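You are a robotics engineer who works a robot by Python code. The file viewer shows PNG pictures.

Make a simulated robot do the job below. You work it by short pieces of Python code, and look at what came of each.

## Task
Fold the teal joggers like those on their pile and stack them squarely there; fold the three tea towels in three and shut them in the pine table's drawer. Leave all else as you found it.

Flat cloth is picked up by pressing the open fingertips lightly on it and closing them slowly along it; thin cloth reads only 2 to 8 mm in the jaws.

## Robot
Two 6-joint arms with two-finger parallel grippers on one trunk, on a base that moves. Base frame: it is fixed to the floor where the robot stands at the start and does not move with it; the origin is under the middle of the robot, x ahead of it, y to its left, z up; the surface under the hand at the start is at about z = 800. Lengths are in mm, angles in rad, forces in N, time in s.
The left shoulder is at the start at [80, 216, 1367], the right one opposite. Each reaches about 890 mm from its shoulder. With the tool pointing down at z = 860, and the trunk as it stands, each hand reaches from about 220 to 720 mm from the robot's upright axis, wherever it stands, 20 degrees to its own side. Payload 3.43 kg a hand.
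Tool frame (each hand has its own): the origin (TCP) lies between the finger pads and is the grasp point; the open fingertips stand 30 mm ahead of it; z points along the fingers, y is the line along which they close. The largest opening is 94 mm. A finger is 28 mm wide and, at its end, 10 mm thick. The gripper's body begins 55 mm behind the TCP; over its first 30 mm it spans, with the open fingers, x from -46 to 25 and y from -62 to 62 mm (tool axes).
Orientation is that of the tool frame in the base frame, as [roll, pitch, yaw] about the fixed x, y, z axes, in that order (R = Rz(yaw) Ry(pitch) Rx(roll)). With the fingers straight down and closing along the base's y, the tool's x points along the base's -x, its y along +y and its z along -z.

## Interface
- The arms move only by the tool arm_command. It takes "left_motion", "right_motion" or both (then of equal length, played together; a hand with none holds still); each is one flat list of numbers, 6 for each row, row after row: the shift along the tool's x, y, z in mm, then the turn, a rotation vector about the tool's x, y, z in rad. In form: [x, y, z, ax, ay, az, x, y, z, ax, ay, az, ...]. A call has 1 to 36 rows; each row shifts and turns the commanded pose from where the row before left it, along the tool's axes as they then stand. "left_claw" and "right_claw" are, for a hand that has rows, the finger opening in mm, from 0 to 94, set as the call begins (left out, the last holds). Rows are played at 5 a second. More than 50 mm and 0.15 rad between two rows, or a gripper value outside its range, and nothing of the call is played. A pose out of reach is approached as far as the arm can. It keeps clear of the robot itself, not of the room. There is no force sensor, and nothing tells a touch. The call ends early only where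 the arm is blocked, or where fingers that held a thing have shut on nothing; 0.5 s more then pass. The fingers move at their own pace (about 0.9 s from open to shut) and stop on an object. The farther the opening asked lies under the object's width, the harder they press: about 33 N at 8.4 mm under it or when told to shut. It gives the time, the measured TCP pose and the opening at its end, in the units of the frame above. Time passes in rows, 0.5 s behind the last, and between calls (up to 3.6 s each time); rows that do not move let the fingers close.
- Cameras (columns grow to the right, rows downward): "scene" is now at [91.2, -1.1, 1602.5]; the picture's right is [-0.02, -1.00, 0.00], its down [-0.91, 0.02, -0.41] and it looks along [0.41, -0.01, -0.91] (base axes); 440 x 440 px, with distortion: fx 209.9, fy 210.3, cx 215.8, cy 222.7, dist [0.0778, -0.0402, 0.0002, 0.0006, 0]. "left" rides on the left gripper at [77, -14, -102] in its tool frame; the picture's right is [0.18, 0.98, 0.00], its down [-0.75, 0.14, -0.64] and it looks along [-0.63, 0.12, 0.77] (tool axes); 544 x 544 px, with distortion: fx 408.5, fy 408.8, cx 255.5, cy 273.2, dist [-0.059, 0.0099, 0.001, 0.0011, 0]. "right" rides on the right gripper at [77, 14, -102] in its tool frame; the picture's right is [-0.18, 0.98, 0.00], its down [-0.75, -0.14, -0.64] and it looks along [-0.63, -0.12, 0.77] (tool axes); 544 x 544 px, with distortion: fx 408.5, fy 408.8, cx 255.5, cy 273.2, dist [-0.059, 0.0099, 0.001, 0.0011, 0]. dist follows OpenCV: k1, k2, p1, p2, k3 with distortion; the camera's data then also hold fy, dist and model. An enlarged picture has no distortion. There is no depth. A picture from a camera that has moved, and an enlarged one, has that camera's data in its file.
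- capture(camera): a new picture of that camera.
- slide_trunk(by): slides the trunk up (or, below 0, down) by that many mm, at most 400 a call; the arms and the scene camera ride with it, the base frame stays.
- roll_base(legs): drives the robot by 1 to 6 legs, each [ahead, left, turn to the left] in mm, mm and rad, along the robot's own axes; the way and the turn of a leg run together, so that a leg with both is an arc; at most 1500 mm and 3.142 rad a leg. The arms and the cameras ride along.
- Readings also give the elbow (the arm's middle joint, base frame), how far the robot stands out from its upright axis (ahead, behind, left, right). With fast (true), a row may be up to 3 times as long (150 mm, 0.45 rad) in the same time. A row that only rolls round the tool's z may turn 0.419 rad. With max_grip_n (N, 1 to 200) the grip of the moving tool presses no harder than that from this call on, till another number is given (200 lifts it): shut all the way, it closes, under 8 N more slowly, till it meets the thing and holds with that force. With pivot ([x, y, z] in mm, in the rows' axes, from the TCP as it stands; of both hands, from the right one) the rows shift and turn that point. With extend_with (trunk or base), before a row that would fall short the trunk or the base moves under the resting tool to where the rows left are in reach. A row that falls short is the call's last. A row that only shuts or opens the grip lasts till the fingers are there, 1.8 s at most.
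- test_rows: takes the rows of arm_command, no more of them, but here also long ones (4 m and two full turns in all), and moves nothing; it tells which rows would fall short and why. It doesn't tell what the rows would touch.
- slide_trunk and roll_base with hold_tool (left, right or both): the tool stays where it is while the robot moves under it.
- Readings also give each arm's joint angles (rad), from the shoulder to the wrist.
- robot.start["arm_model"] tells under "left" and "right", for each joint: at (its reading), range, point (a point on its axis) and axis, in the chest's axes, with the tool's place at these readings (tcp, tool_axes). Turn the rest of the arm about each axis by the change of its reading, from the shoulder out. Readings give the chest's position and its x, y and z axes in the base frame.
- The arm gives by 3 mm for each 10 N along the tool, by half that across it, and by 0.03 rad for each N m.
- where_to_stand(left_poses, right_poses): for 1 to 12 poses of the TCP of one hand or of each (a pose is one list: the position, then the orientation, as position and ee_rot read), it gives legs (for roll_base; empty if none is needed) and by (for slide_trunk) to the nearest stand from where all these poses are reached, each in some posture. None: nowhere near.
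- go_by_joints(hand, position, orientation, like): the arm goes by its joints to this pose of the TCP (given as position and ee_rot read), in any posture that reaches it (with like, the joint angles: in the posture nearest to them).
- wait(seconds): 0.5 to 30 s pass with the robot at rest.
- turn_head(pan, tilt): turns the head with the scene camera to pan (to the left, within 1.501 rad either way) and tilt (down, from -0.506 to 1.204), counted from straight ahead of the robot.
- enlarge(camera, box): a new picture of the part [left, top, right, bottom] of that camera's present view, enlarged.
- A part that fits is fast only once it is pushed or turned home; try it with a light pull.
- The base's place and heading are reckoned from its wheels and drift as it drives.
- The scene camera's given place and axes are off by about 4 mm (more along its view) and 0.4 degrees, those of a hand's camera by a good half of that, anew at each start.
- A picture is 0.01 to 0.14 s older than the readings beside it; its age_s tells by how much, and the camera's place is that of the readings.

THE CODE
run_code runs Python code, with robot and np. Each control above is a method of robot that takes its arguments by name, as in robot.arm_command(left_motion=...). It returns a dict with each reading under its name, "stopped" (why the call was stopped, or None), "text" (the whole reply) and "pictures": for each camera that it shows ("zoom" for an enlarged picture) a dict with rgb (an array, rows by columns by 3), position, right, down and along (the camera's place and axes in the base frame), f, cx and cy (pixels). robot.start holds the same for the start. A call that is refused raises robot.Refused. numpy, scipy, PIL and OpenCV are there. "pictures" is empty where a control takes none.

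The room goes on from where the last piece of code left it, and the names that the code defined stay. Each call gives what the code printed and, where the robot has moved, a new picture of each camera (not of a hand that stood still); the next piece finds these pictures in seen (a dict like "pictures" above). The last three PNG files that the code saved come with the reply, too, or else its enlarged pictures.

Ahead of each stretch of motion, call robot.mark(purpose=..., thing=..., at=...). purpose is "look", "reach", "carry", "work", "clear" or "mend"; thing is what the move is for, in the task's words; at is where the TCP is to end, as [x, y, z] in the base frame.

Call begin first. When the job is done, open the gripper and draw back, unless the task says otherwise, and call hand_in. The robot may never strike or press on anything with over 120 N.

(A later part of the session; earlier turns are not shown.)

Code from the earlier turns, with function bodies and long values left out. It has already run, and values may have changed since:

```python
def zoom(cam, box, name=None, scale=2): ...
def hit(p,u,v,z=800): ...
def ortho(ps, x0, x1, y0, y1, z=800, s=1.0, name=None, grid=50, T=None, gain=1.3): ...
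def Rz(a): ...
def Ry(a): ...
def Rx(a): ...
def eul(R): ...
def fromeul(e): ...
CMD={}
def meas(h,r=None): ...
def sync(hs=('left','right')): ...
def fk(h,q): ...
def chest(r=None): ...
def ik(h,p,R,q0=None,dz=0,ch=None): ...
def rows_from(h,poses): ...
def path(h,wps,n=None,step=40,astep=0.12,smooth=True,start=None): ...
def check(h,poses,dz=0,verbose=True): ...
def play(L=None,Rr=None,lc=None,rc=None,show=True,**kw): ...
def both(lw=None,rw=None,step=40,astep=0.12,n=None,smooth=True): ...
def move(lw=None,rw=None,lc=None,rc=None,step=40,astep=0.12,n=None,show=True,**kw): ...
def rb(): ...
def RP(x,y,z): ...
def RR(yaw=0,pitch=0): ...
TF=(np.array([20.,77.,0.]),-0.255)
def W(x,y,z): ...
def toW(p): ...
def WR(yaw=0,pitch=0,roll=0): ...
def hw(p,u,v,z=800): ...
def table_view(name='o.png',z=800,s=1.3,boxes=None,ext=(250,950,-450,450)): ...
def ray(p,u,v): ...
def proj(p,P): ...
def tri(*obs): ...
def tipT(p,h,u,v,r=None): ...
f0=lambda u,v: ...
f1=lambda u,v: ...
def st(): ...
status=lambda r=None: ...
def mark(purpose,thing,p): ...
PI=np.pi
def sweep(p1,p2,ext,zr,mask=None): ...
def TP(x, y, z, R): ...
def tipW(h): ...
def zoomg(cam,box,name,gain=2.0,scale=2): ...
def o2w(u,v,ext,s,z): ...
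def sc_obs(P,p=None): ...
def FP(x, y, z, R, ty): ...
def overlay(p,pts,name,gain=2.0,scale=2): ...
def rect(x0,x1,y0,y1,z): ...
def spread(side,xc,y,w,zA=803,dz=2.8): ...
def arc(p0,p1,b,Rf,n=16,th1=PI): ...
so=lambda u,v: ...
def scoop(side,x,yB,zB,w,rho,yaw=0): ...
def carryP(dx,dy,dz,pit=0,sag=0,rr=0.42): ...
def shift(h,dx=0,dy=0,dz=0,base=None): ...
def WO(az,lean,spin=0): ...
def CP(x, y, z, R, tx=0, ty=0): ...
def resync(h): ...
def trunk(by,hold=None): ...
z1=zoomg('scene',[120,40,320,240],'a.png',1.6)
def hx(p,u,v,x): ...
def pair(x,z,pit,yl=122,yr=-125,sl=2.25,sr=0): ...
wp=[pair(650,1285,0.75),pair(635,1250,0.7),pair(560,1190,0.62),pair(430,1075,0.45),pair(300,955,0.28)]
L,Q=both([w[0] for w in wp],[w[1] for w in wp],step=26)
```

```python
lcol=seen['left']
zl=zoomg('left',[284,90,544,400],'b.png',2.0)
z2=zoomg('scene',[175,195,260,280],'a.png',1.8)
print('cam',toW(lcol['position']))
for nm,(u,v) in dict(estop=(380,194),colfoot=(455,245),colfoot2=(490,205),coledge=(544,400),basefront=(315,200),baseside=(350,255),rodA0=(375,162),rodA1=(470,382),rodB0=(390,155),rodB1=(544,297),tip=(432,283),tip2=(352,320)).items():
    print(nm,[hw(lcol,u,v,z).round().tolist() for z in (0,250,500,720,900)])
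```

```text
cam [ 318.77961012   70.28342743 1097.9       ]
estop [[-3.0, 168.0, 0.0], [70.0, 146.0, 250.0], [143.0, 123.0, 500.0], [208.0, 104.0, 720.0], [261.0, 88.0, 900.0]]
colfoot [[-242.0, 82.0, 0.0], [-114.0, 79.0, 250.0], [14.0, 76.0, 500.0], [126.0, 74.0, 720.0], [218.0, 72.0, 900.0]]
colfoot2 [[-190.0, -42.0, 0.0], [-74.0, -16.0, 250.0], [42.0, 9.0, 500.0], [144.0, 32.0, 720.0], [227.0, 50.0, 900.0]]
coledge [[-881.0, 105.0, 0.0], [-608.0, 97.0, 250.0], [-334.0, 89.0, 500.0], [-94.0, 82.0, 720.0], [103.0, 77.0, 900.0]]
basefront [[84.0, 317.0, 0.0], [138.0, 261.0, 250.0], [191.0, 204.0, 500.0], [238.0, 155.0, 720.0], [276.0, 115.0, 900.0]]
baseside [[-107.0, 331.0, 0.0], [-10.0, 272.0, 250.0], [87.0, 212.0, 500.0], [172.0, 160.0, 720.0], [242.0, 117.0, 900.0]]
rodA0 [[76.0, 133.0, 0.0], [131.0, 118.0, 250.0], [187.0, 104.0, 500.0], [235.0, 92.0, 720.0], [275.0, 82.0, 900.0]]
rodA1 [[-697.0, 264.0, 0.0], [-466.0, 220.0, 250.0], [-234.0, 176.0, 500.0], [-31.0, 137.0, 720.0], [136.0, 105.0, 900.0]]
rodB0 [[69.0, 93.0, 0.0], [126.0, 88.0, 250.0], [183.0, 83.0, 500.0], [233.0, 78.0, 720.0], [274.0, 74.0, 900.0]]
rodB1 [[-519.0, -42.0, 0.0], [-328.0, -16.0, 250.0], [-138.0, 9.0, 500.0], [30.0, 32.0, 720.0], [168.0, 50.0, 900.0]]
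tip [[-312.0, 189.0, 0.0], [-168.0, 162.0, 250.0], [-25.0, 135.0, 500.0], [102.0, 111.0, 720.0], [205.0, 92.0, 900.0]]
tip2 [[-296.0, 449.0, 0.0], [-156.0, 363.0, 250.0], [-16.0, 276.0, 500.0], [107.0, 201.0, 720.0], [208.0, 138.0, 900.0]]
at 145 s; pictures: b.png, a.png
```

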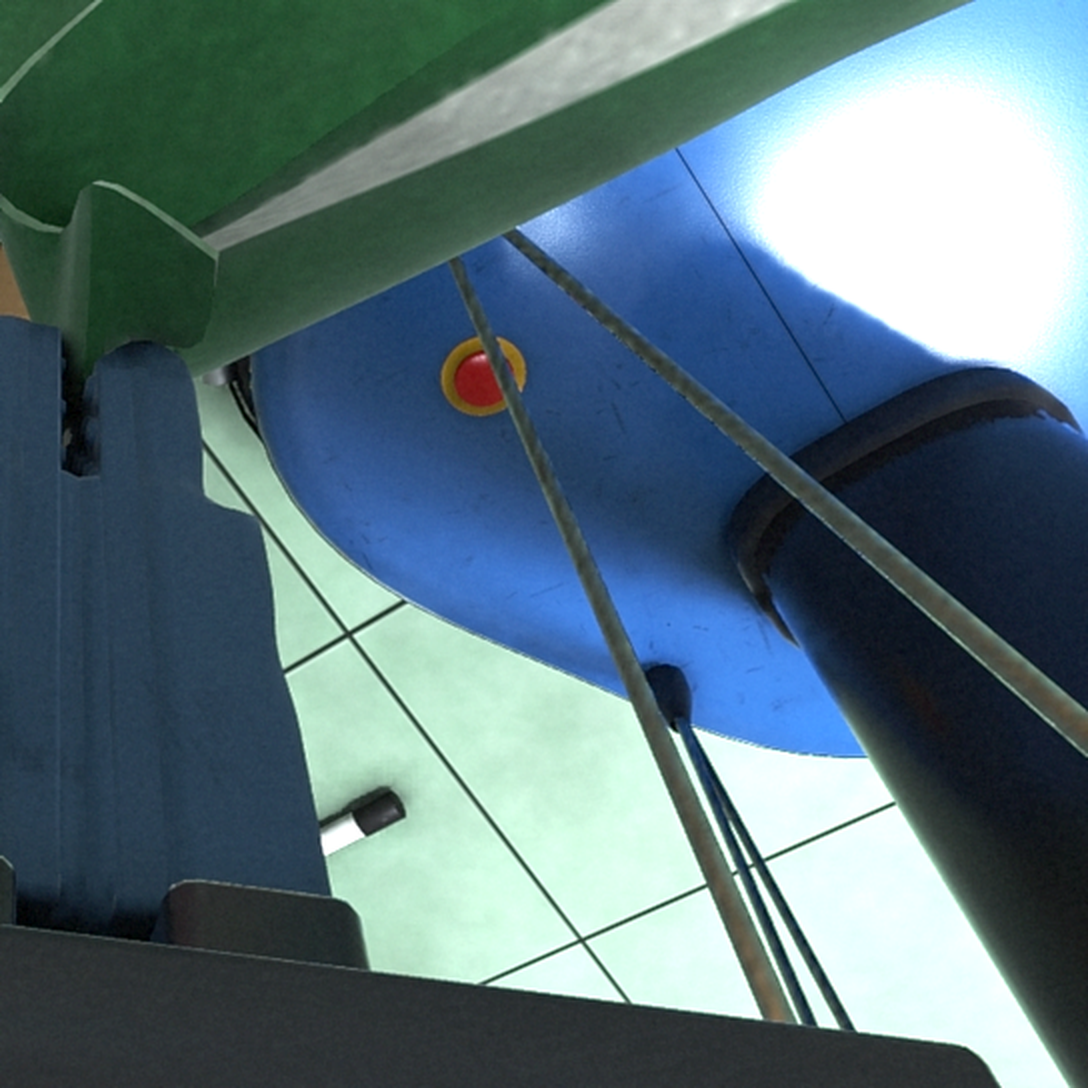

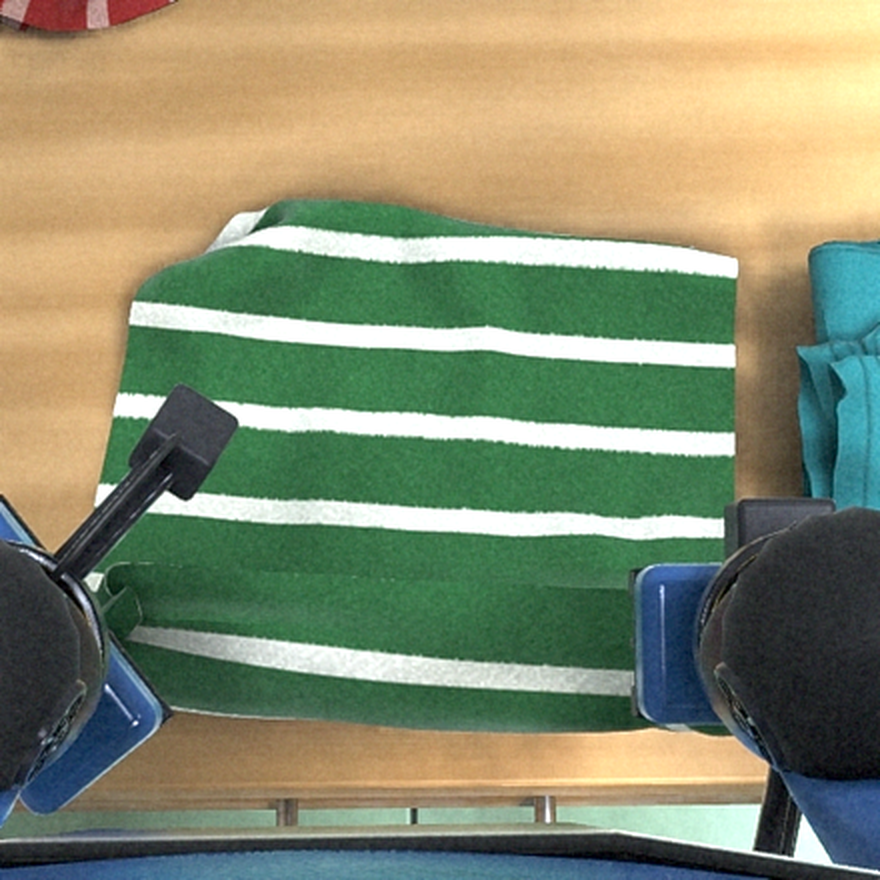

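```python
mark('mend','green tea towel',W(630,-125,1315))
wp=[pair(430,1090,0.45,sl=2.3),pair(560,1230,0.7,sl=2.5),pair(645,1298,0.72,sl=2.65,yl=124)]
move([w[0] for w in wp],[w[1] for w in wp],step=38)
z2=zoomg('scene',[165,95,275,205],'a.png',1.6)
lh=seen['left']
```

```text
t 148.3 
left W [ 625.   122.  1321.8] w 2.2 err [-0.2 -2.   1.2] rot err [-0.001 -0.003 -0.006] q [-0.23  0.57  0.    2.04 -0.15 -1.89  2.76]
right W [ 626.7 -126.4 1321.4] w 2.0 err [ 1.4 -1.4  0.8] rot err [0.006 0.005 0.002] q [-0.21  0.57  0.    2.04 -0.14 -1.9   0.12]
at 149 s; pictures: scene, right, left, a.png
```

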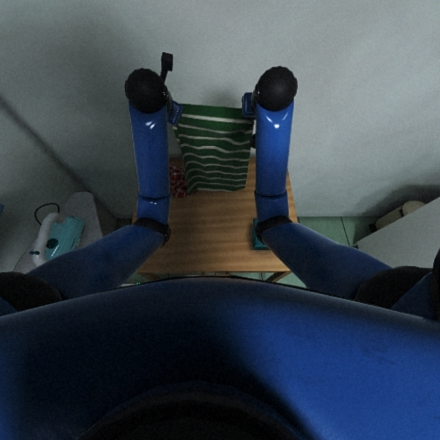

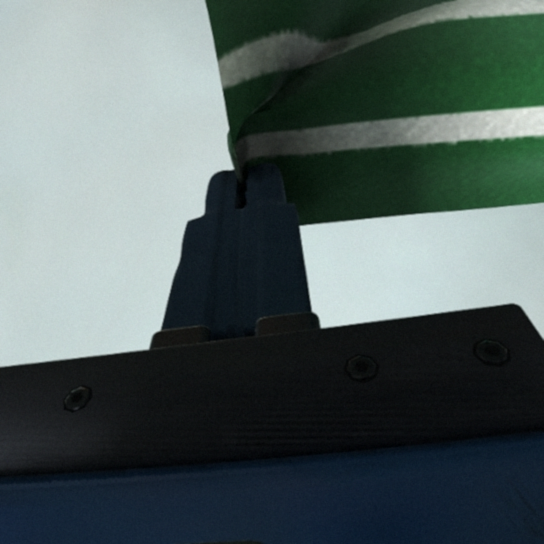

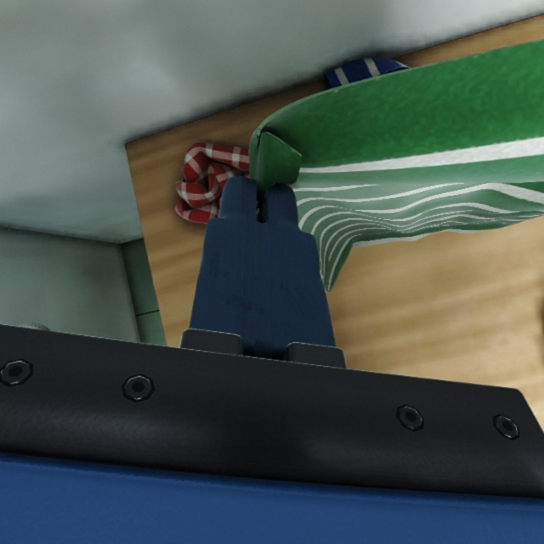

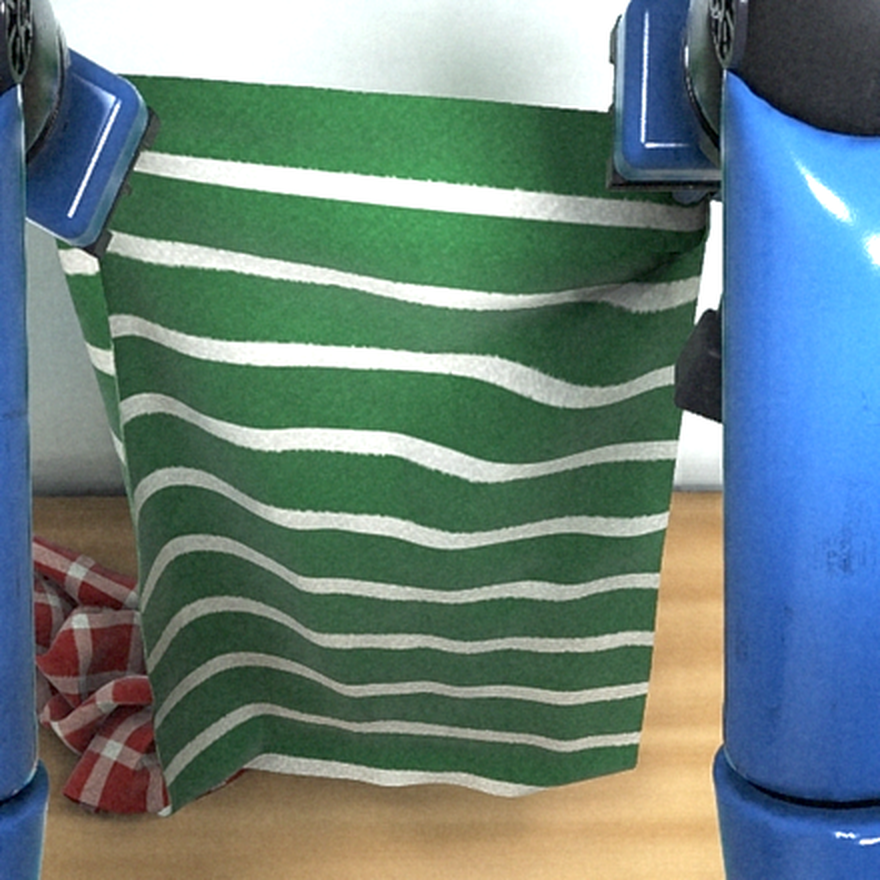

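```python
seq=[(560,1262,0.72),(470,1180,0.62),(400,1085,0.48),(355,1005,0.36),(335,968,0.3),(328,955,0.28)]
wp=[pair(x,z,p,sl=2.65-0.07*(i+1),yl=124) for i,(x,z,p) in enumerate(seq)]
L=[w[0] for w in wp]; Q=[w[1] for w in wp]
print(check('left',L),check('right',Q))
if max(check('left',L)[0],check('right',Q)[0])<3:
    mark('work','green tea towel',Q[-1][0])
    play(L,Q,fast=True)
    zs,raw=table_view(ext=(270,750,-250,250),s=2,z=802,boxes=[[140,130,290,280]])
```

```text
(np.float64(1.0682617907363938e-10), array([-0.46601465, -0.41960798,  0.        ,  2.16697111, -0.12414669,
       -1.49482897,  2.68444114])) (np.float64(1.38644500645968e-11), array([-0.45949052, -0.4262429 ,  0.        ,  2.17097824, -0.12500017,
       -1.49297164,  0.45866569]))
t 152.2 
left W [317.6 123.2 985.2] w 2.0 err [-2.1 -0.8  1.4] rot err [-0.    -0.008 -0.005] q [-0.48 -0.42  0.    2.17 -0.13 -1.49  2.69]
right W [ 317.9 -125.3  985.3] w 2.0 err [-1.8 -0.3  1.5] rot err [-0.002 -0.003 -0.007] q [-0.46 -0.43  0.    2.17 -0.13 -1.5   0.47]
at 153 s; pictures: scene, right, left, o.png
```

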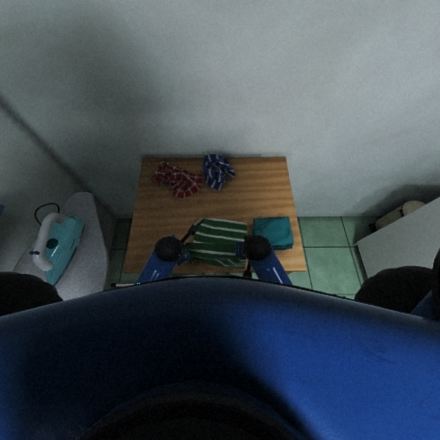

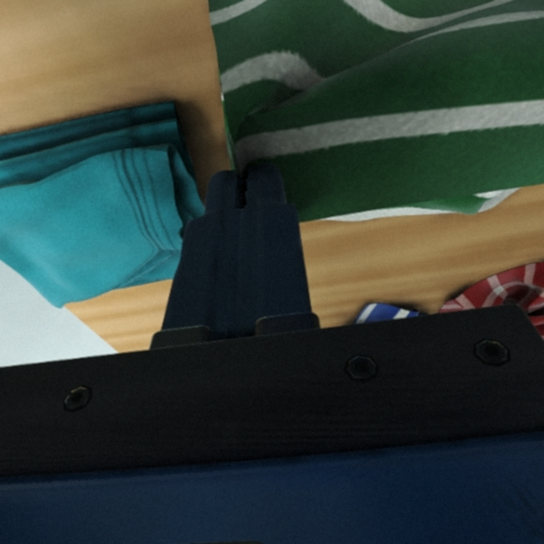

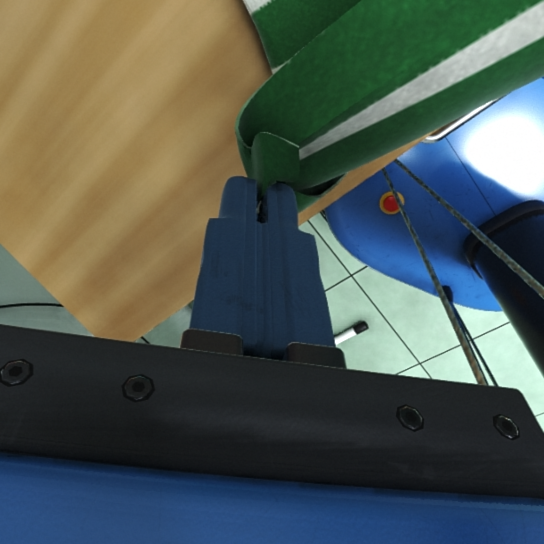

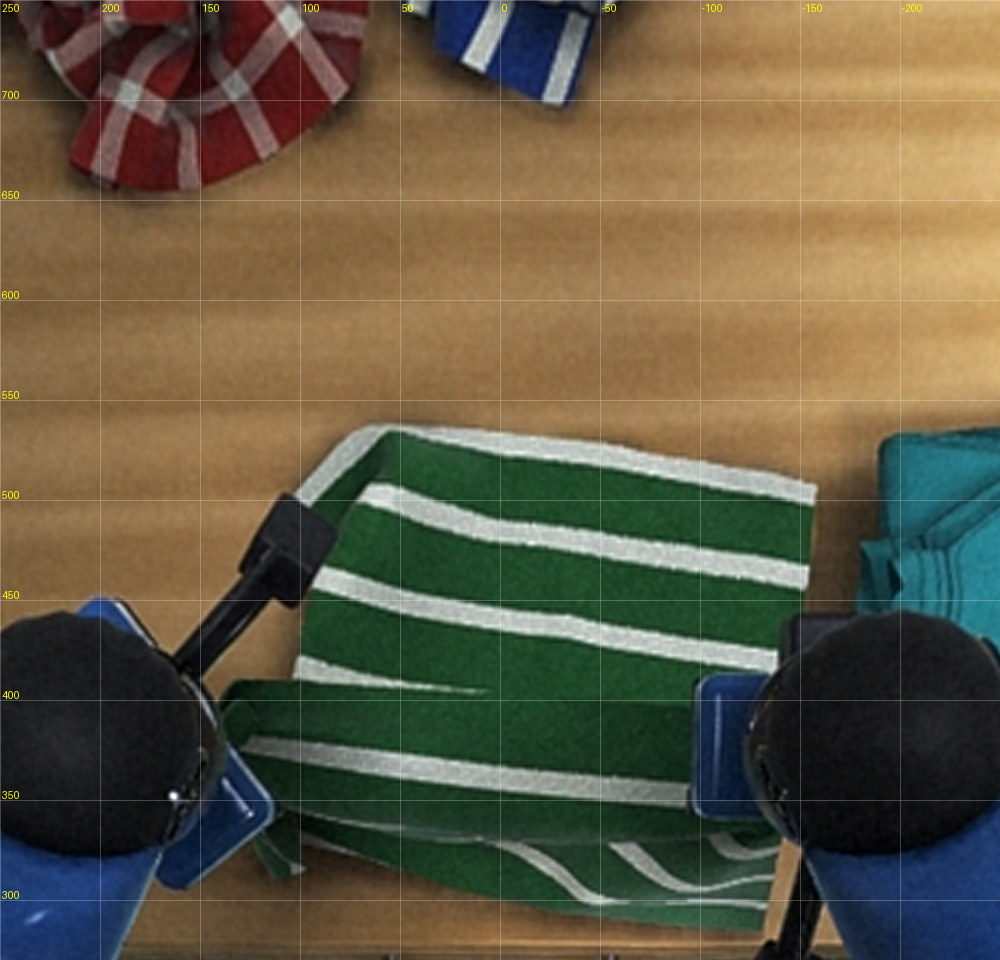

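```python
def RL_(az,lean,spin=PI): return WO(az,lean,spin)
L=path('left',[TP(430,124,1090,RL_(-0.45,0.5,2.75)),TP(560,124,1225,RL_(-0.9,0.85,3.0)),TP(645,124,1282,RL_(-1.15,1.0,PI))],step=38)
Q=path('right',[TP(430,-125,1090,WO(0,0.45)),TP(560,-125,1225,WO(0,0.7)),TP(645,-125,1290,WO(0,0.72))],n=len(L),step=38)
print(len(L),check('left',L),check('right',Q))
q=None
for p,R in L[::3]:
    q,e,_=ik('left',p,R,q); print(q.round(2))
```

```text
15 (np.float64(1.466353683428804e-10), array([ 0.17569708,  0.58833001,  0.        ,  1.70291374,  0.98866499,
       -1.778878  ,  2.29991597])) (np.float64(9.947296125070325e-11), array([-0.21262257,  0.54577367,  0.        ,  2.03343258, -0.14955511,
       -1.86865772,  0.12087587]))
[-0.41 -0.39  0.    2.2  -0.09 -1.52  2.64]
[-0.26 -0.28  0.    2.31  0.04 -1.62  2.54]
[-0.08 -0.07  0.    2.34  0.28 -1.74  2.45]
[ 0.08  0.19  0.    2.2   0.62 -1.81  2.38]
[ 0.16  0.44  0.    1.92  0.87 -1.8   2.35]
at 153 s; pictures: none, as the robot has not moved
```

```python
mark('mend','green tea towel',Q[-1][0])
play(L,Q)
z2=zoomg('scene',[160,95,280,215],'a.png',1.6)
zl=zoomg('left',[0,0,544,544],'b.png',1.8)
```

```text
t 156.1 
left W [ 633.3  145.1 1301. ] w 2.0 err [-1.4 -1.9  2.8] rot err [ 0.001 -0.009 -0.004] q [ 0.17  0.59  0.    1.72  0.99 -1.78  2.3 ]
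right W [ 625.4 -126.6 1313.7] w 2.0 err [ 0.2 -1.6  1.1] rot err [-0.002  0.002 -0.006] q [-0.21  0.55  0.    2.04 -0.16 -1.88  0.12]
at 158 s; pictures: scene, right, left, a.png, b.png
```

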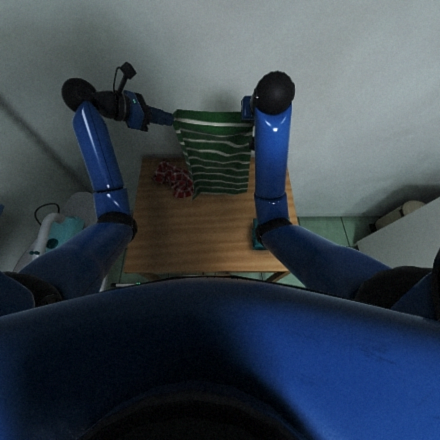

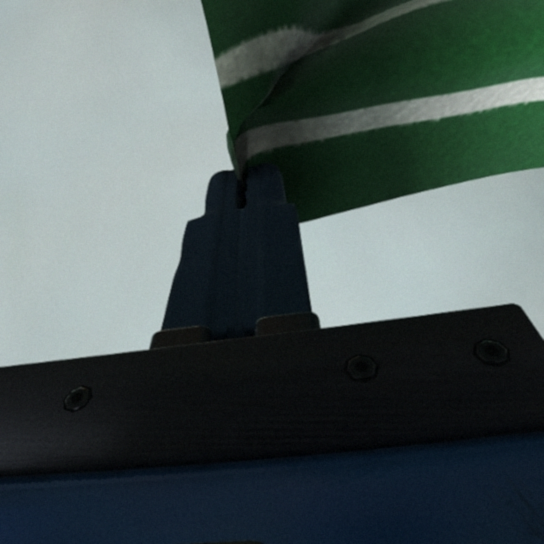

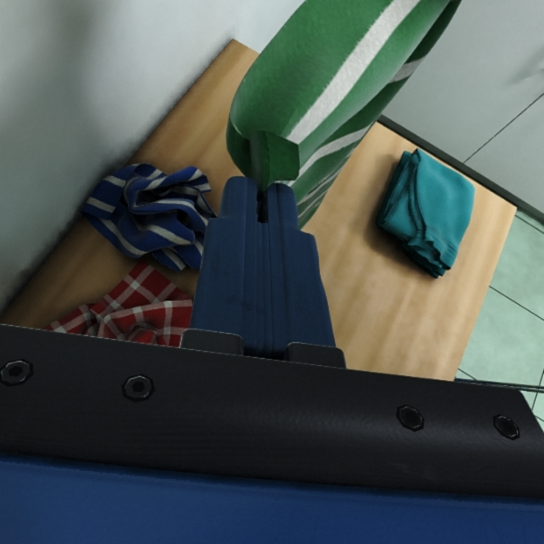

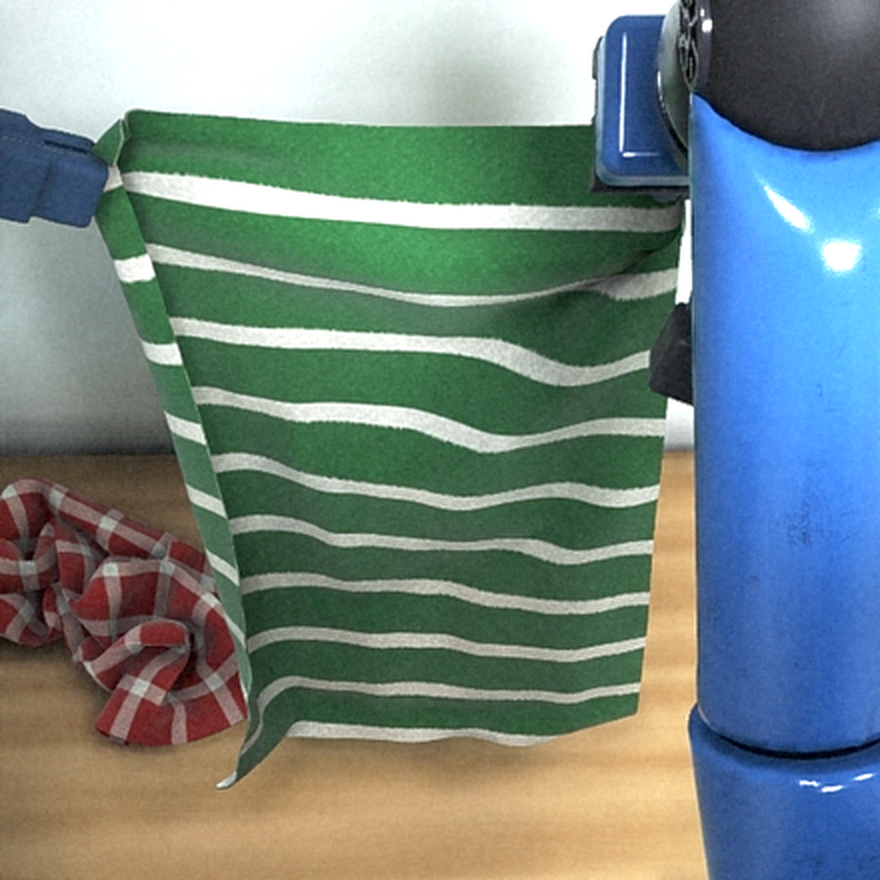

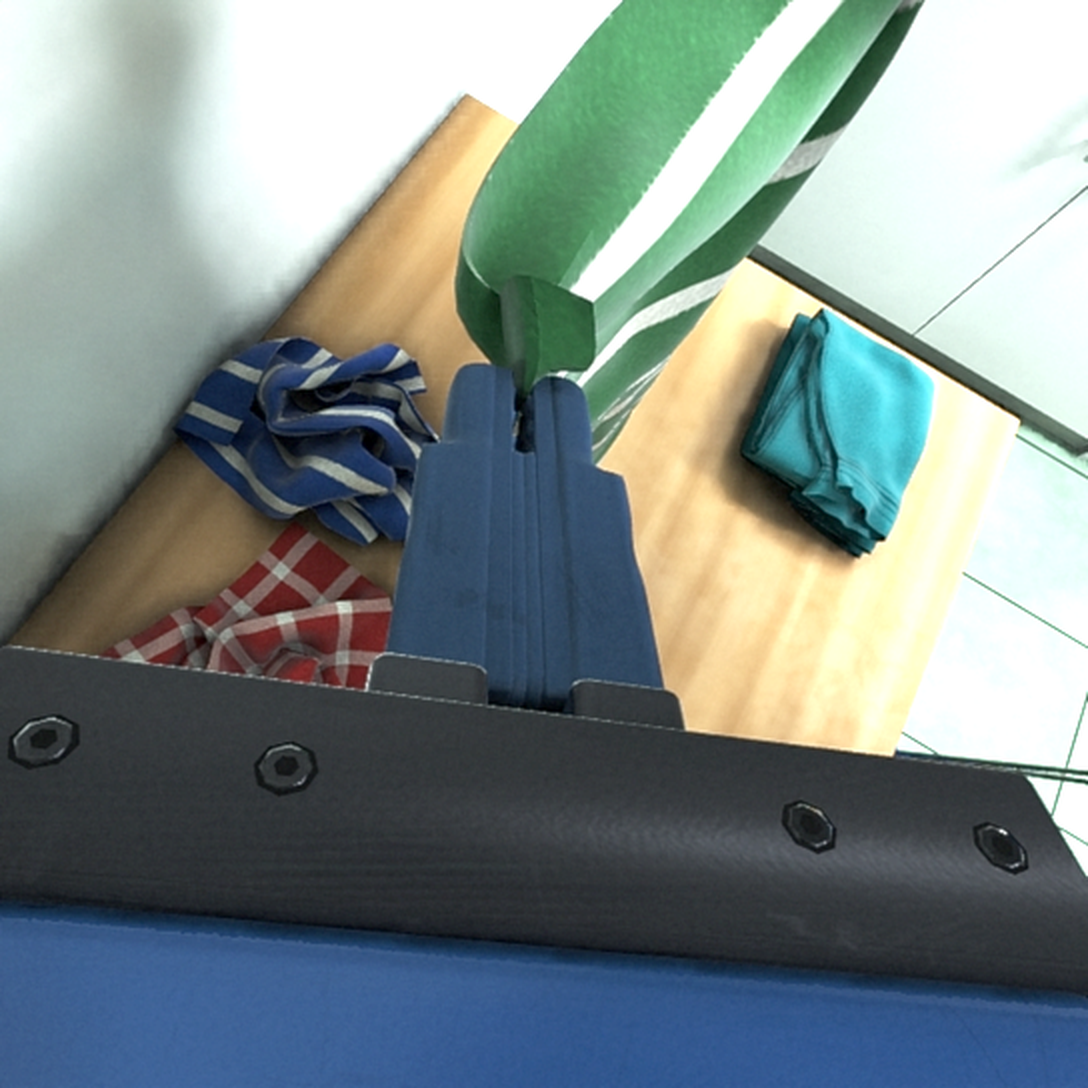

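```python
mark('mend','green tea towel',W(628,130,1315))
move([TP(645,120,1285,WO(-0.8,0.85,1.6)),TP(645,120,1288,WO(-0.55,0.75,0))],None,astep=0.145)
z2=zoomg('scene',[160,95,280,215],'a.png',1.6)
zl=zoomg('left',[0,0,544,544],'b.png',1.8)
```

```text
t 164.6 
left W [ 626.3  128.6 1312. ] w 2.0 err [-1.3 -2.   2. ] rot err [ 0.004 -0.005 -0.001] q [-0.04  0.55  0.    2.    0.35 -1.85 -0.3 ]
right W [ 625.3 -126.6 1313.5] w 2.0 err [ 0.1 -1.6  0.9] rot err [-0.002  0.004 -0.006] q [-0.21  0.55  0.    2.04 -0.16 -1.88  0.12]
at 165 s; pictures: scene, left, a.png, b.png
```

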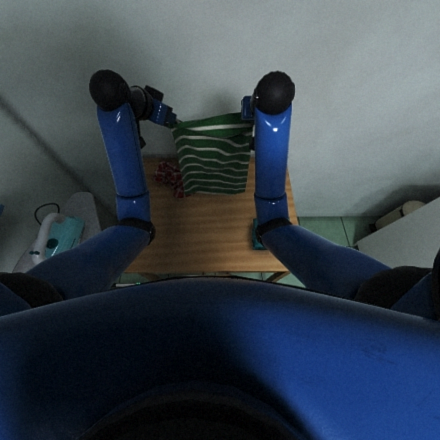

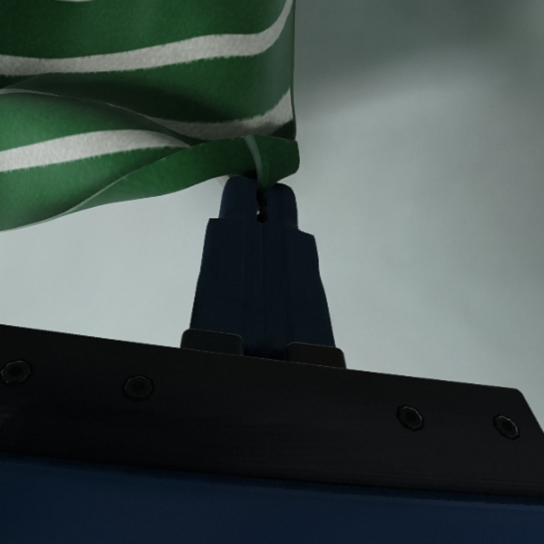

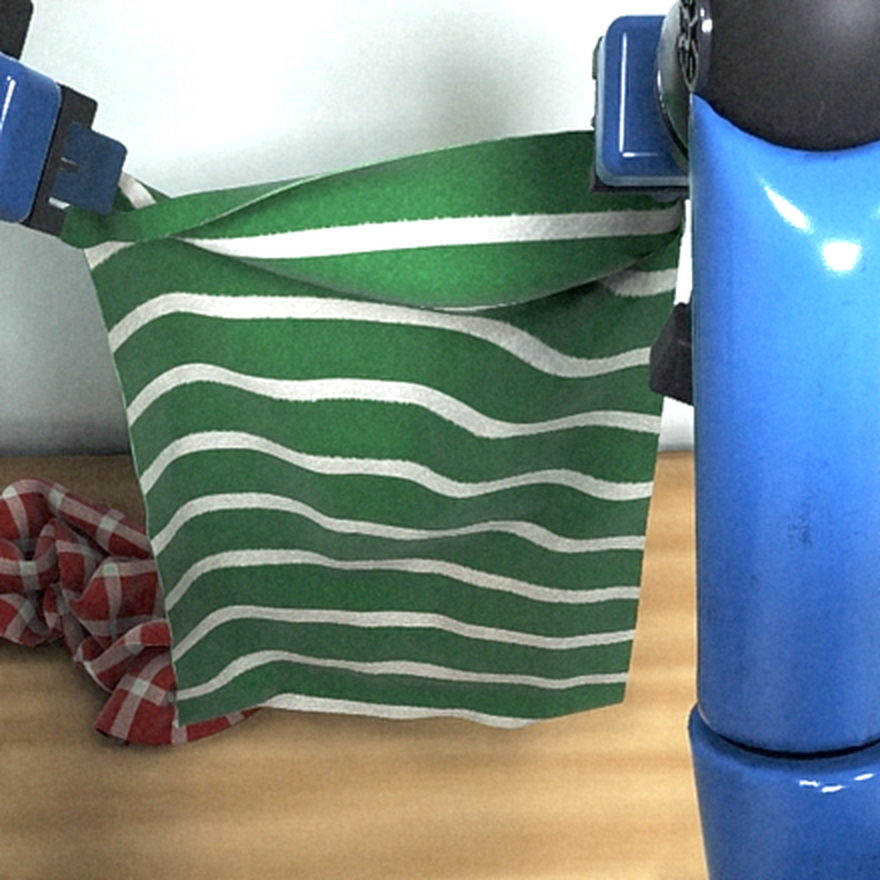

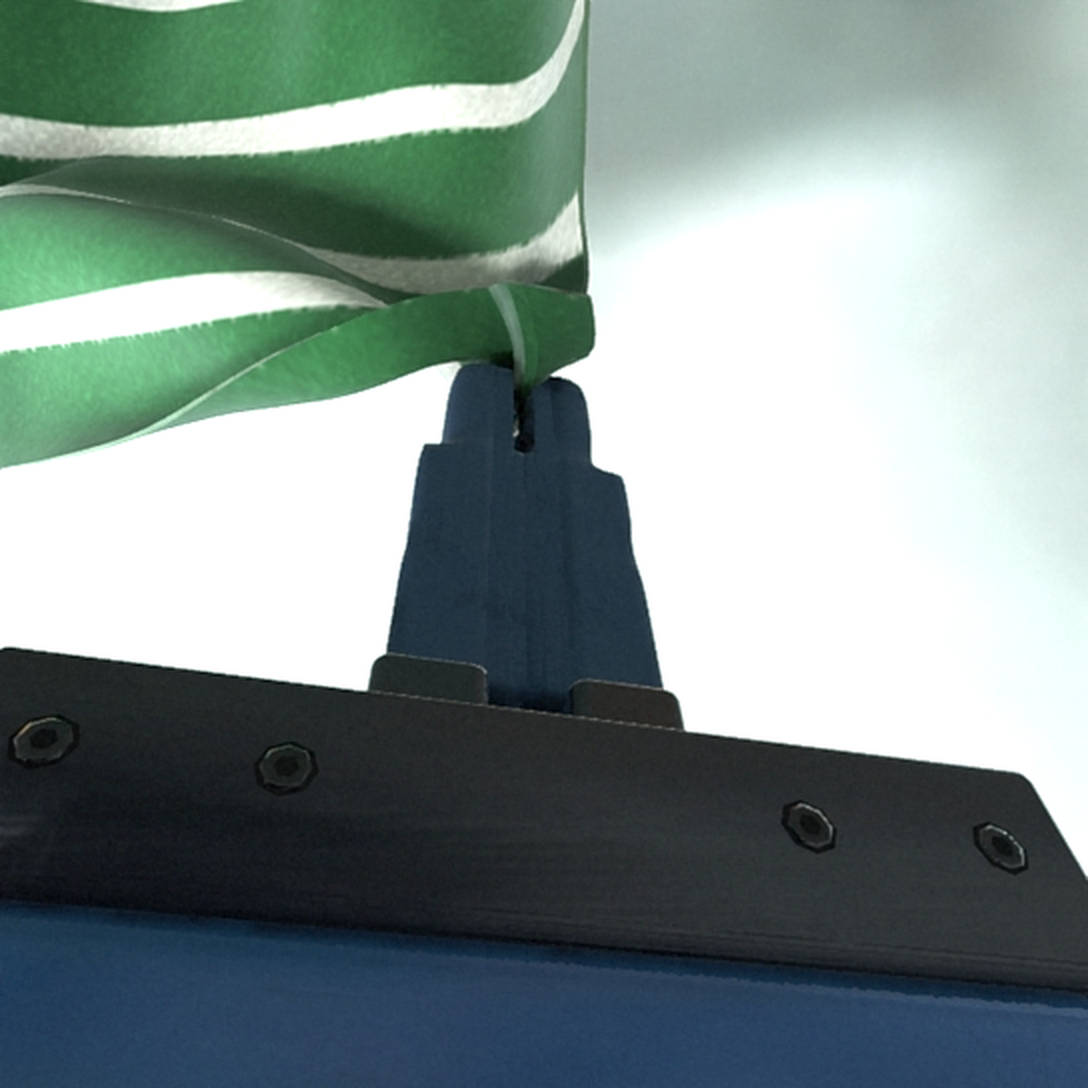

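```python
for u,v in ((280,706),(400,715),(510,726),(624,702),(178,722),(400,667),(400,618),(400,565)): print((u,v),[hx(z2,u/2,v/2,x)[1:].tolist() for x in (635,650,665)])
```

```text
(280, 706) [[76.9, 881.4], [79.0, 857.6], [81.2, 833.9]]
(400, 715) [[-1.3, 868.9], [-1.3, 844.8], [-1.3, 820.7]]
(510, 726) [[-74.8, 853.8], [-76.9, 829.2], [-78.9, 804.7]]
(624, 702) [[-147.5, 882.1], [-151.6, 858.4], [-155.6, 834.6]]
(178, 722) [[145.8, 863.0], [149.9, 838.7], [154.0, 814.4]]
(400, 667) [[-1.6, 925.3], [-1.7, 902.8], [-1.7, 880.2]]
(400, 618) [[-1.9, 977.3], [-2.0, 956.2], [-2.0, 935.1]]
(400, 565) [[-2.2, 1028.1], [-2.3, 1008.4], [-2.3, 988.6]]
at 165 s; pictures: none, as the robot has not moved
```

```python
mark('work','green tea towel',W(300,-125,965))
move([TP(645,121,1220,WO(-0.55,0.7))],[TP(645,-125,1227,WO(0,0.62))],step=16,show=False)
z2=zoomg('scene',[160,110,280,230],'a.png',1.6)
seq=[(580,1189),(515,1136),(455,1081),(400,1029),(358,986),(331,958),(316,942),(311,937)]
L=[TP(x,121,z-6,WO(np.interp(i,[0,7],[-0.55,-0.4]),np.interp(i,[0,6],[0.68,0.3]))) for i,(x,z) in enumerate(seq)]
Q=[TP(x,-125,z,WO(0,np.interp(i,[0,6],[0.6,0.25]))) for i,(x,z) in enumerate(seq)]
print(check('left',L),check('right',Q))
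```

```text
(np.float64(7.522429556203433e-12), array([-0.38452805, -0.48952463,  0.        ,  2.12882434,  0.00619531,
       -1.3391752 , -0.02127563])) (np.float64(9.29877414453812e-13), array([-0.4803373 , -0.45177486,  0.        ,  2.13526603, -0.11648182,
       -1.46219771,  0.48532536]))
at 168 s; pictures: scene, right, left, a.png
```

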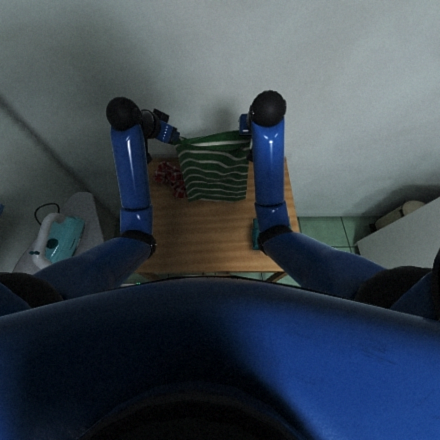

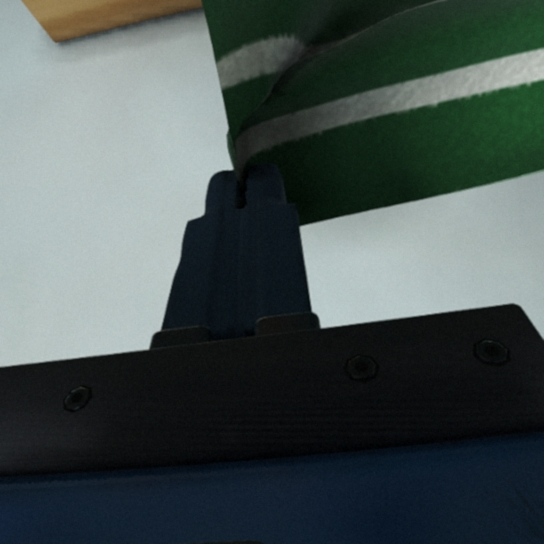

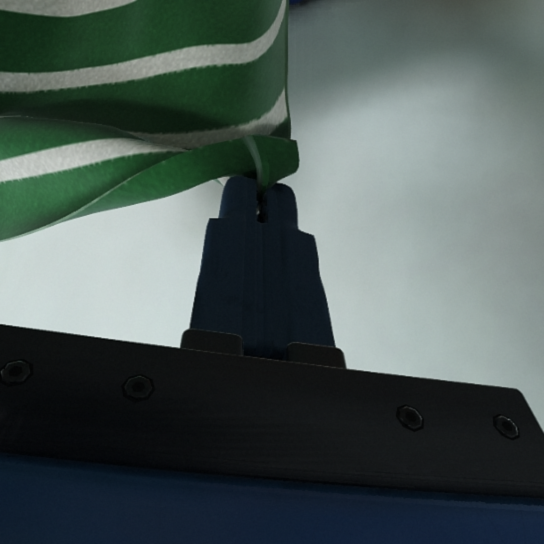

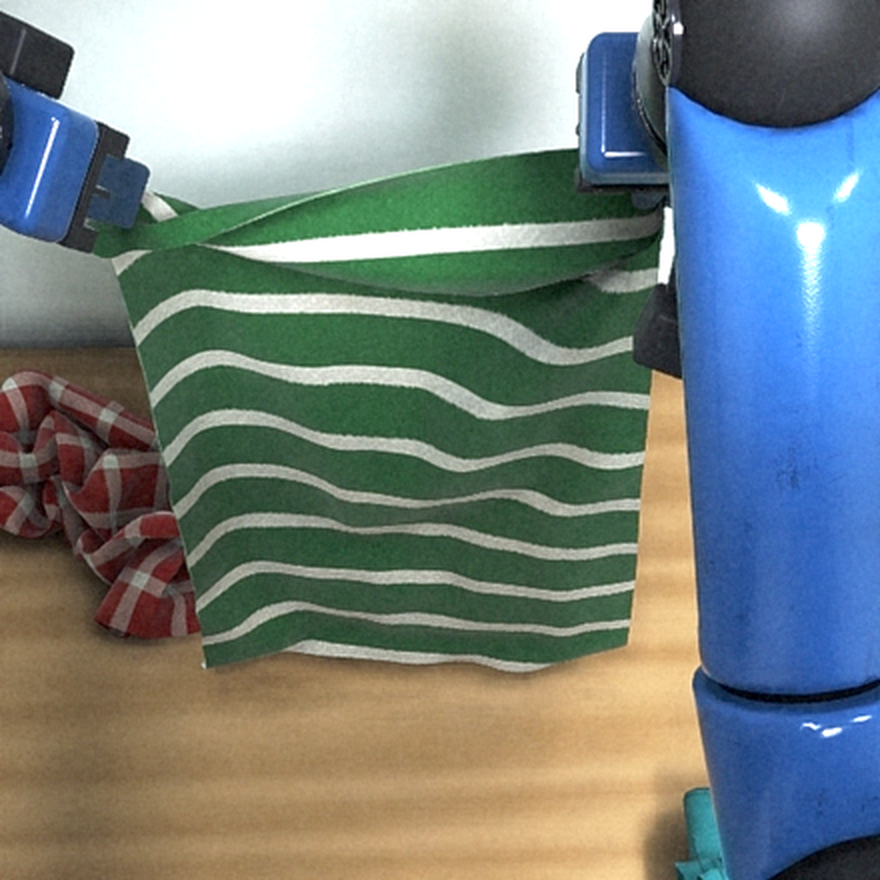

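```python
play(L,Q,fast=True)
zs,raw=table_view(ext=(270,750,-250,250),s=2,z=802,boxes=[[140,130,290,280]])
```

```text
t 170.4 
left W [302.2 124.3 960.8] w 2.0 err [-0.6 -0.2  1.1] rot err [ 0.001 -0.001 -0.002] q [-0.39 -0.49  0.    2.13  0.   -1.34 -0.02]
right W [ 303.  -124.9  968.5] w 2.0 err [-0.6  0.1  2.4] rot err [ 0.003  0.005 -0.006] q [-0.48 -0.45  0.    2.14 -0.12 -1.48  0.49]
at 171 s; pictures: scene, right, left, o.png
```

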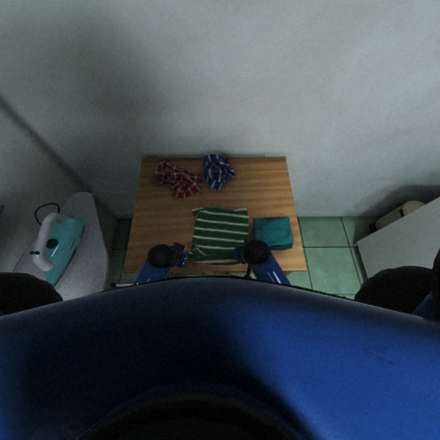

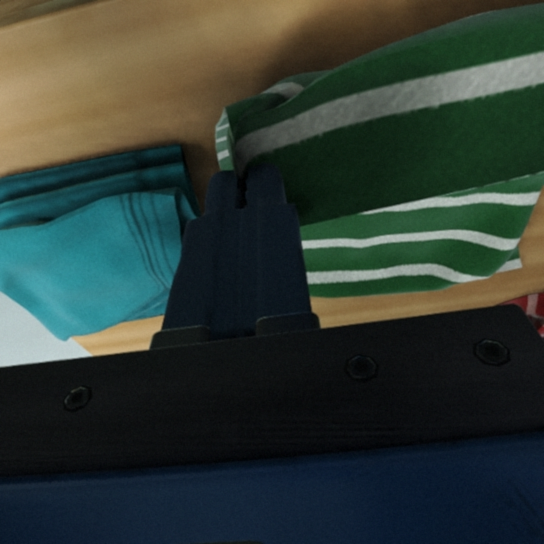

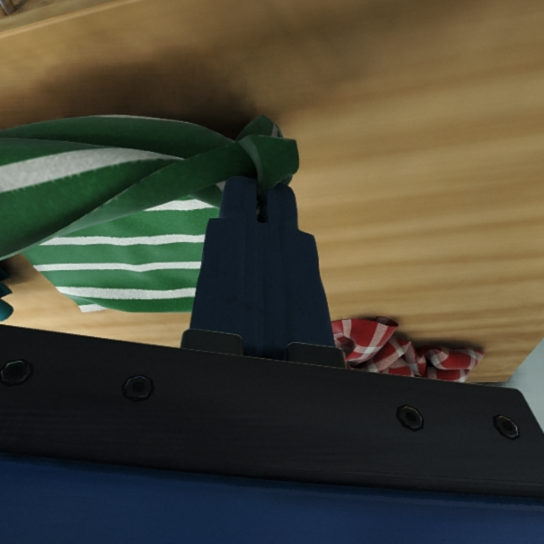

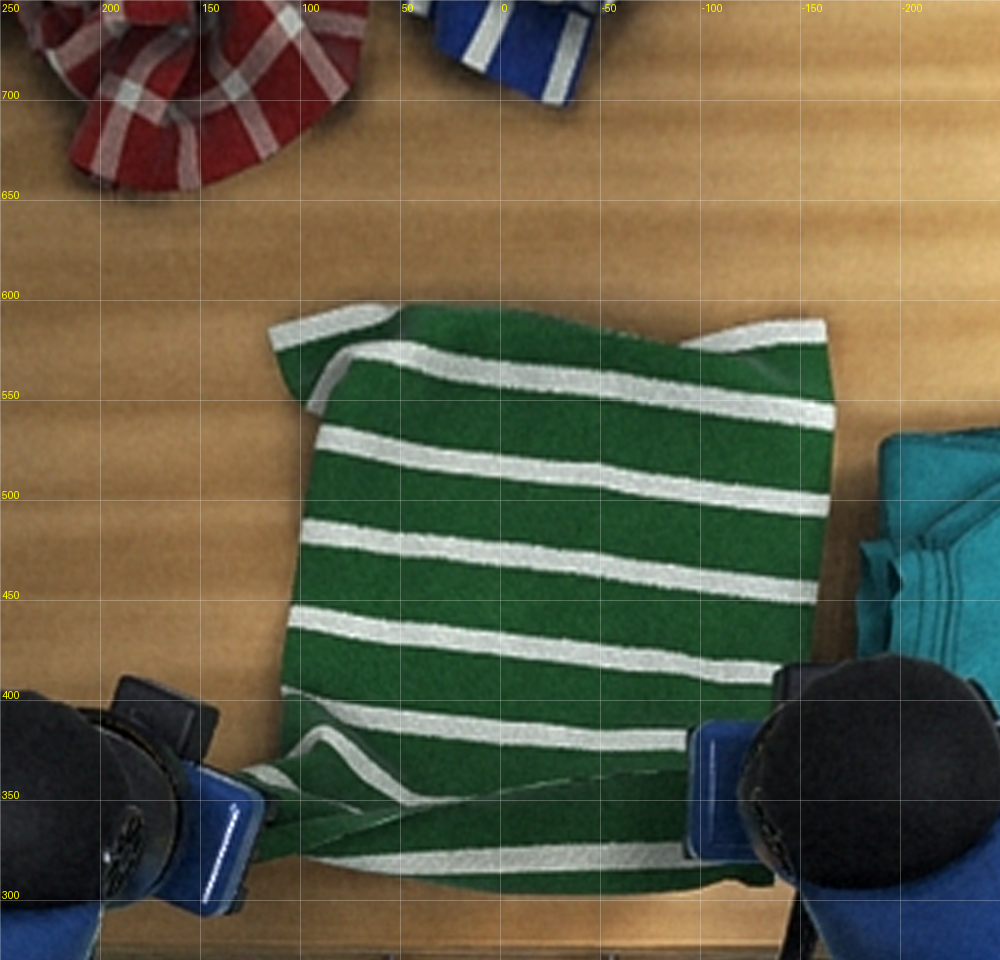

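```python
def simlay(seq,x0,z0,Lh=415,mu=0.35,drag=1.0,T=3.0,N=28,bend=0.02,om=10):
    ds=Lh/N; P=np.stack([np.full(N+1,float(x0)),z0-ds*np.arange(N+1)],-1); V=np.zeros_like(P)
    pts=np.array([(x0,z0)]+list(seq),float); ts=0.2*np.arange(len(pts))
    h=pts[0].copy(); hv=np.zeros(2); dt=0.001; first=None; snaps=[]
    for k in range(int(T/dt)):
        t=k*dt; tt=np.floor(t/0.1)*0.1
        aim=np.array([np.interp(tt,ts,pts[:,0]),np.interp(tt,ts,pts[:,1])])
        hv+=dt*(om*om*(aim-h)-2*om*hv); h=h+dt*hv
        tg=np.gradient(P,axis=0); tg/=np.linalg.norm(tg,axis=1,keepdims=True); nr=tg[:,::-1]*[1,-1]
        vn=(V*nr).sum(1,keepdims=True)
        c2=P[2:]-2*P[1:-1]+P[:-2]; F=np.zeros_like(P); kb=9810*22**3/ds**4
        F[2:]-=kb*c2; F[:-2]-=kb*c2; F[1:-1]+=2*kb*c2
        V+=dt*(F+np.array([0,-9810.])-drag*0.003*vn*np.abs(vn)*nr-0.3*V)
        Qn=P+dt*V; Qn[0]=h; pen=np.zeros(N+1)
        for it in range(6):
            for o in (0,1):
                d=Qn[o+1::2]-Qn[o:-1:2][:len(Qn[o+1::2])]; l=np.linalg.norm(d,axis=1,keepdims=True); c=0.5*(l-ds)*d/l
                Qn[o:-1:2][:len(c)]+=c; Qn[o+1::2]-=c; Qn[0]=h
            p=np.maximum(801-Qn[:,1],0); Qn[:,1]+=p; pen+=p
        dx=Qn[:,0]-P[:,0]; Qn[:,0]-=np.sign(dx)*np.minimum(np.abs(dx),mu*pen)
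        V=(Qn-P)/dt; P=Qn
        if first is None and pen[-1]>0: d=P[-1]-P[-4]; first=(round(t,2),round(np.degrees(np.arctan2(d[0],-d[1]))),round(P[-1,0]),round(V[-1,0]))
    return first,round(P[-1,0]),round(P[:,0].max()),round(P[:,0].min())
print('try2',simlay([(560,1262),(470,1180),(400,1085),(355,1005),(335,968),(328,955)],645,1298))
print('try3',simlay([(580,1189),(515,1136),(455,1081),(400,1029),(358,986),(331,958),(316,942),(311,937)],645,1227))
for z0 in (1245,1265,1285):
  for v in (55,70):
    seq=[(645-v,z0-30),(645-2*v,z0-85),(645-2.8*v,z0-145)]
    a=np.array(seq[-1]); b=np.array([315,937.]); seq+=[tuple(a+(b-a)*s) for s in (0.27,0.52,0.73,0.88,0.97,1)]
    print(z0,v,simlay(seq,645,z0))
```

```text
try2 ((0.58, 23, 609, -497), 557, 557, 294)
try3 ((0.26, 0, 645, 0), 622, 622, 311)
1245 55 ((0.42, 6, 646, 0), 630, 630, 315)
1245 70 ((0.43, 11, 647, 21), 597, 597, 305)
1265 55 ((0.52, 18, 636, -51), 611, 611, 314)
1265 70 ((0.54, 22, 629, -45), 572, 572, 287)
1285 55 ((0.6, 14, 613, -247), 588, 588, 300)
1285 70 ((0.61, 16, 599, -435), 548, 548, 271)
at 171 s; pictures: none, as the robot has not moved
```

```python
import time
def mkseq(x0,z0,dx,dz,xe,ze=937):
    seq=[]; p=np.array([x0,z0],float)
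    for a,b in zip(dx,dz): p=p+[-a,-b]; seq.append(tuple(p))
    b=np.array([xe,ze],float); seq+=[tuple(p+(b-p)*s) for s in (0.25,0.48,0.68,0.84,0.95,1)]
    return seq
t0=time.time()
for z0,dx,dz in ((1265,(80,45,25),(30,55,55)),(1265,(100,40,15),(25,55,50)),(1275,(90,50,20),(30,60,60)),(1265,(70,60,20),(25,55,55)),(1255,(90,50,20),(10,45,60)),(1265,(-40,0,100,60,20),(0,0,25,55,55)),(1265,(-50,-10,100,70,25),(0,0,25,60,55)),(1265,(-50,60,80,25),(0,10,55,60))):
    x0=645 if dx[0]>0 else 610
    print(z0,dx,dz,simlay(mkseq(x0,z0,dx,dz,315),x0,z0,T=2.4,mu=0.28))
print(time.time()-t0)
```

```text
1265 (80, 45, 25) (30, 55, 55) ((0.54, 25, 628, -333), 582, 582, 295)
1265 (100, 40, 15) (25, 55, 50) ((0.57, 29, 609, -319), 549, 549, 273)
1275 (90, 50, 20) (30, 60, 60) ((0.57, 26, 612, -397), 561, 561, 281)
1265 (70, 60, 20) (25, 55, 55) ((0.55, 22, 625, -248), 577, 577, 291)
1255 (90, 50, 20) (10, 45, 60) ((0.59, 22, 598, -427), 546, 546, 271)
1265 (-40, 0, 100, 60, 20) (0, 0, 25, 55, 55) ((0.99, 29, 627, -528), 534, 534, 265)
1265 (-50, -10, 100, 70, 25) (0, 0, 25, 60, 55) ((1.0, 31, 654, -496), 547, 547, 273)
1265 (-50, 60, 80, 25) (0, 10, 55, 60) ((0.84, 27, 647, -76), 578, 578, 292)
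3.96286940574646
at 171 s; pictures: none, as the robot has not moved
```

```python
mark('mend','green tea towel',W(578,-140,870))
trunk(-60)
move([TP(400,121,845,WO(-0.5,0.2))],[TP(400,-125,845,WO(0.1,0.15))],step=35,show=False)
play([CMD['left']]*2,[CMD['right']]*2,lc=30,rc=30,max_grip_n=200,show=False)
move([TP(440,120,885,WO(-0.8,0.1)),TP(578,92,842,WR(-PI/2))],[TP(440,-128,885,WO(0.6,0.1)),TP(578,-142,842,WR(PI/2))],lc=30,rc=30,step=40,astep=0.13)
zs,raw=table_view(ext=(270,750,-250,250),s=2,z=802,boxes=[[140,130,290,280]])
```

```text
chest z 1448.8
t 178.2 
left W [577.4  90.  873. ] w 29.9 err [-0.6 -2.   1. ] rot err [-0.    -0.002  0.   ] q [-0.25  0.49  0.    0.99  0.   -1.47 -1.32]
right W [ 577.8 -142.7  873.6] w 30.1 err [-0.2 -0.7  1.6] rot err [-0.004 -0.003  0.004] q [-0.14  0.44  0.    1.06 -0.   -1.5  -1.43]
at 178 s; pictures: scene, right, left, o.png
```

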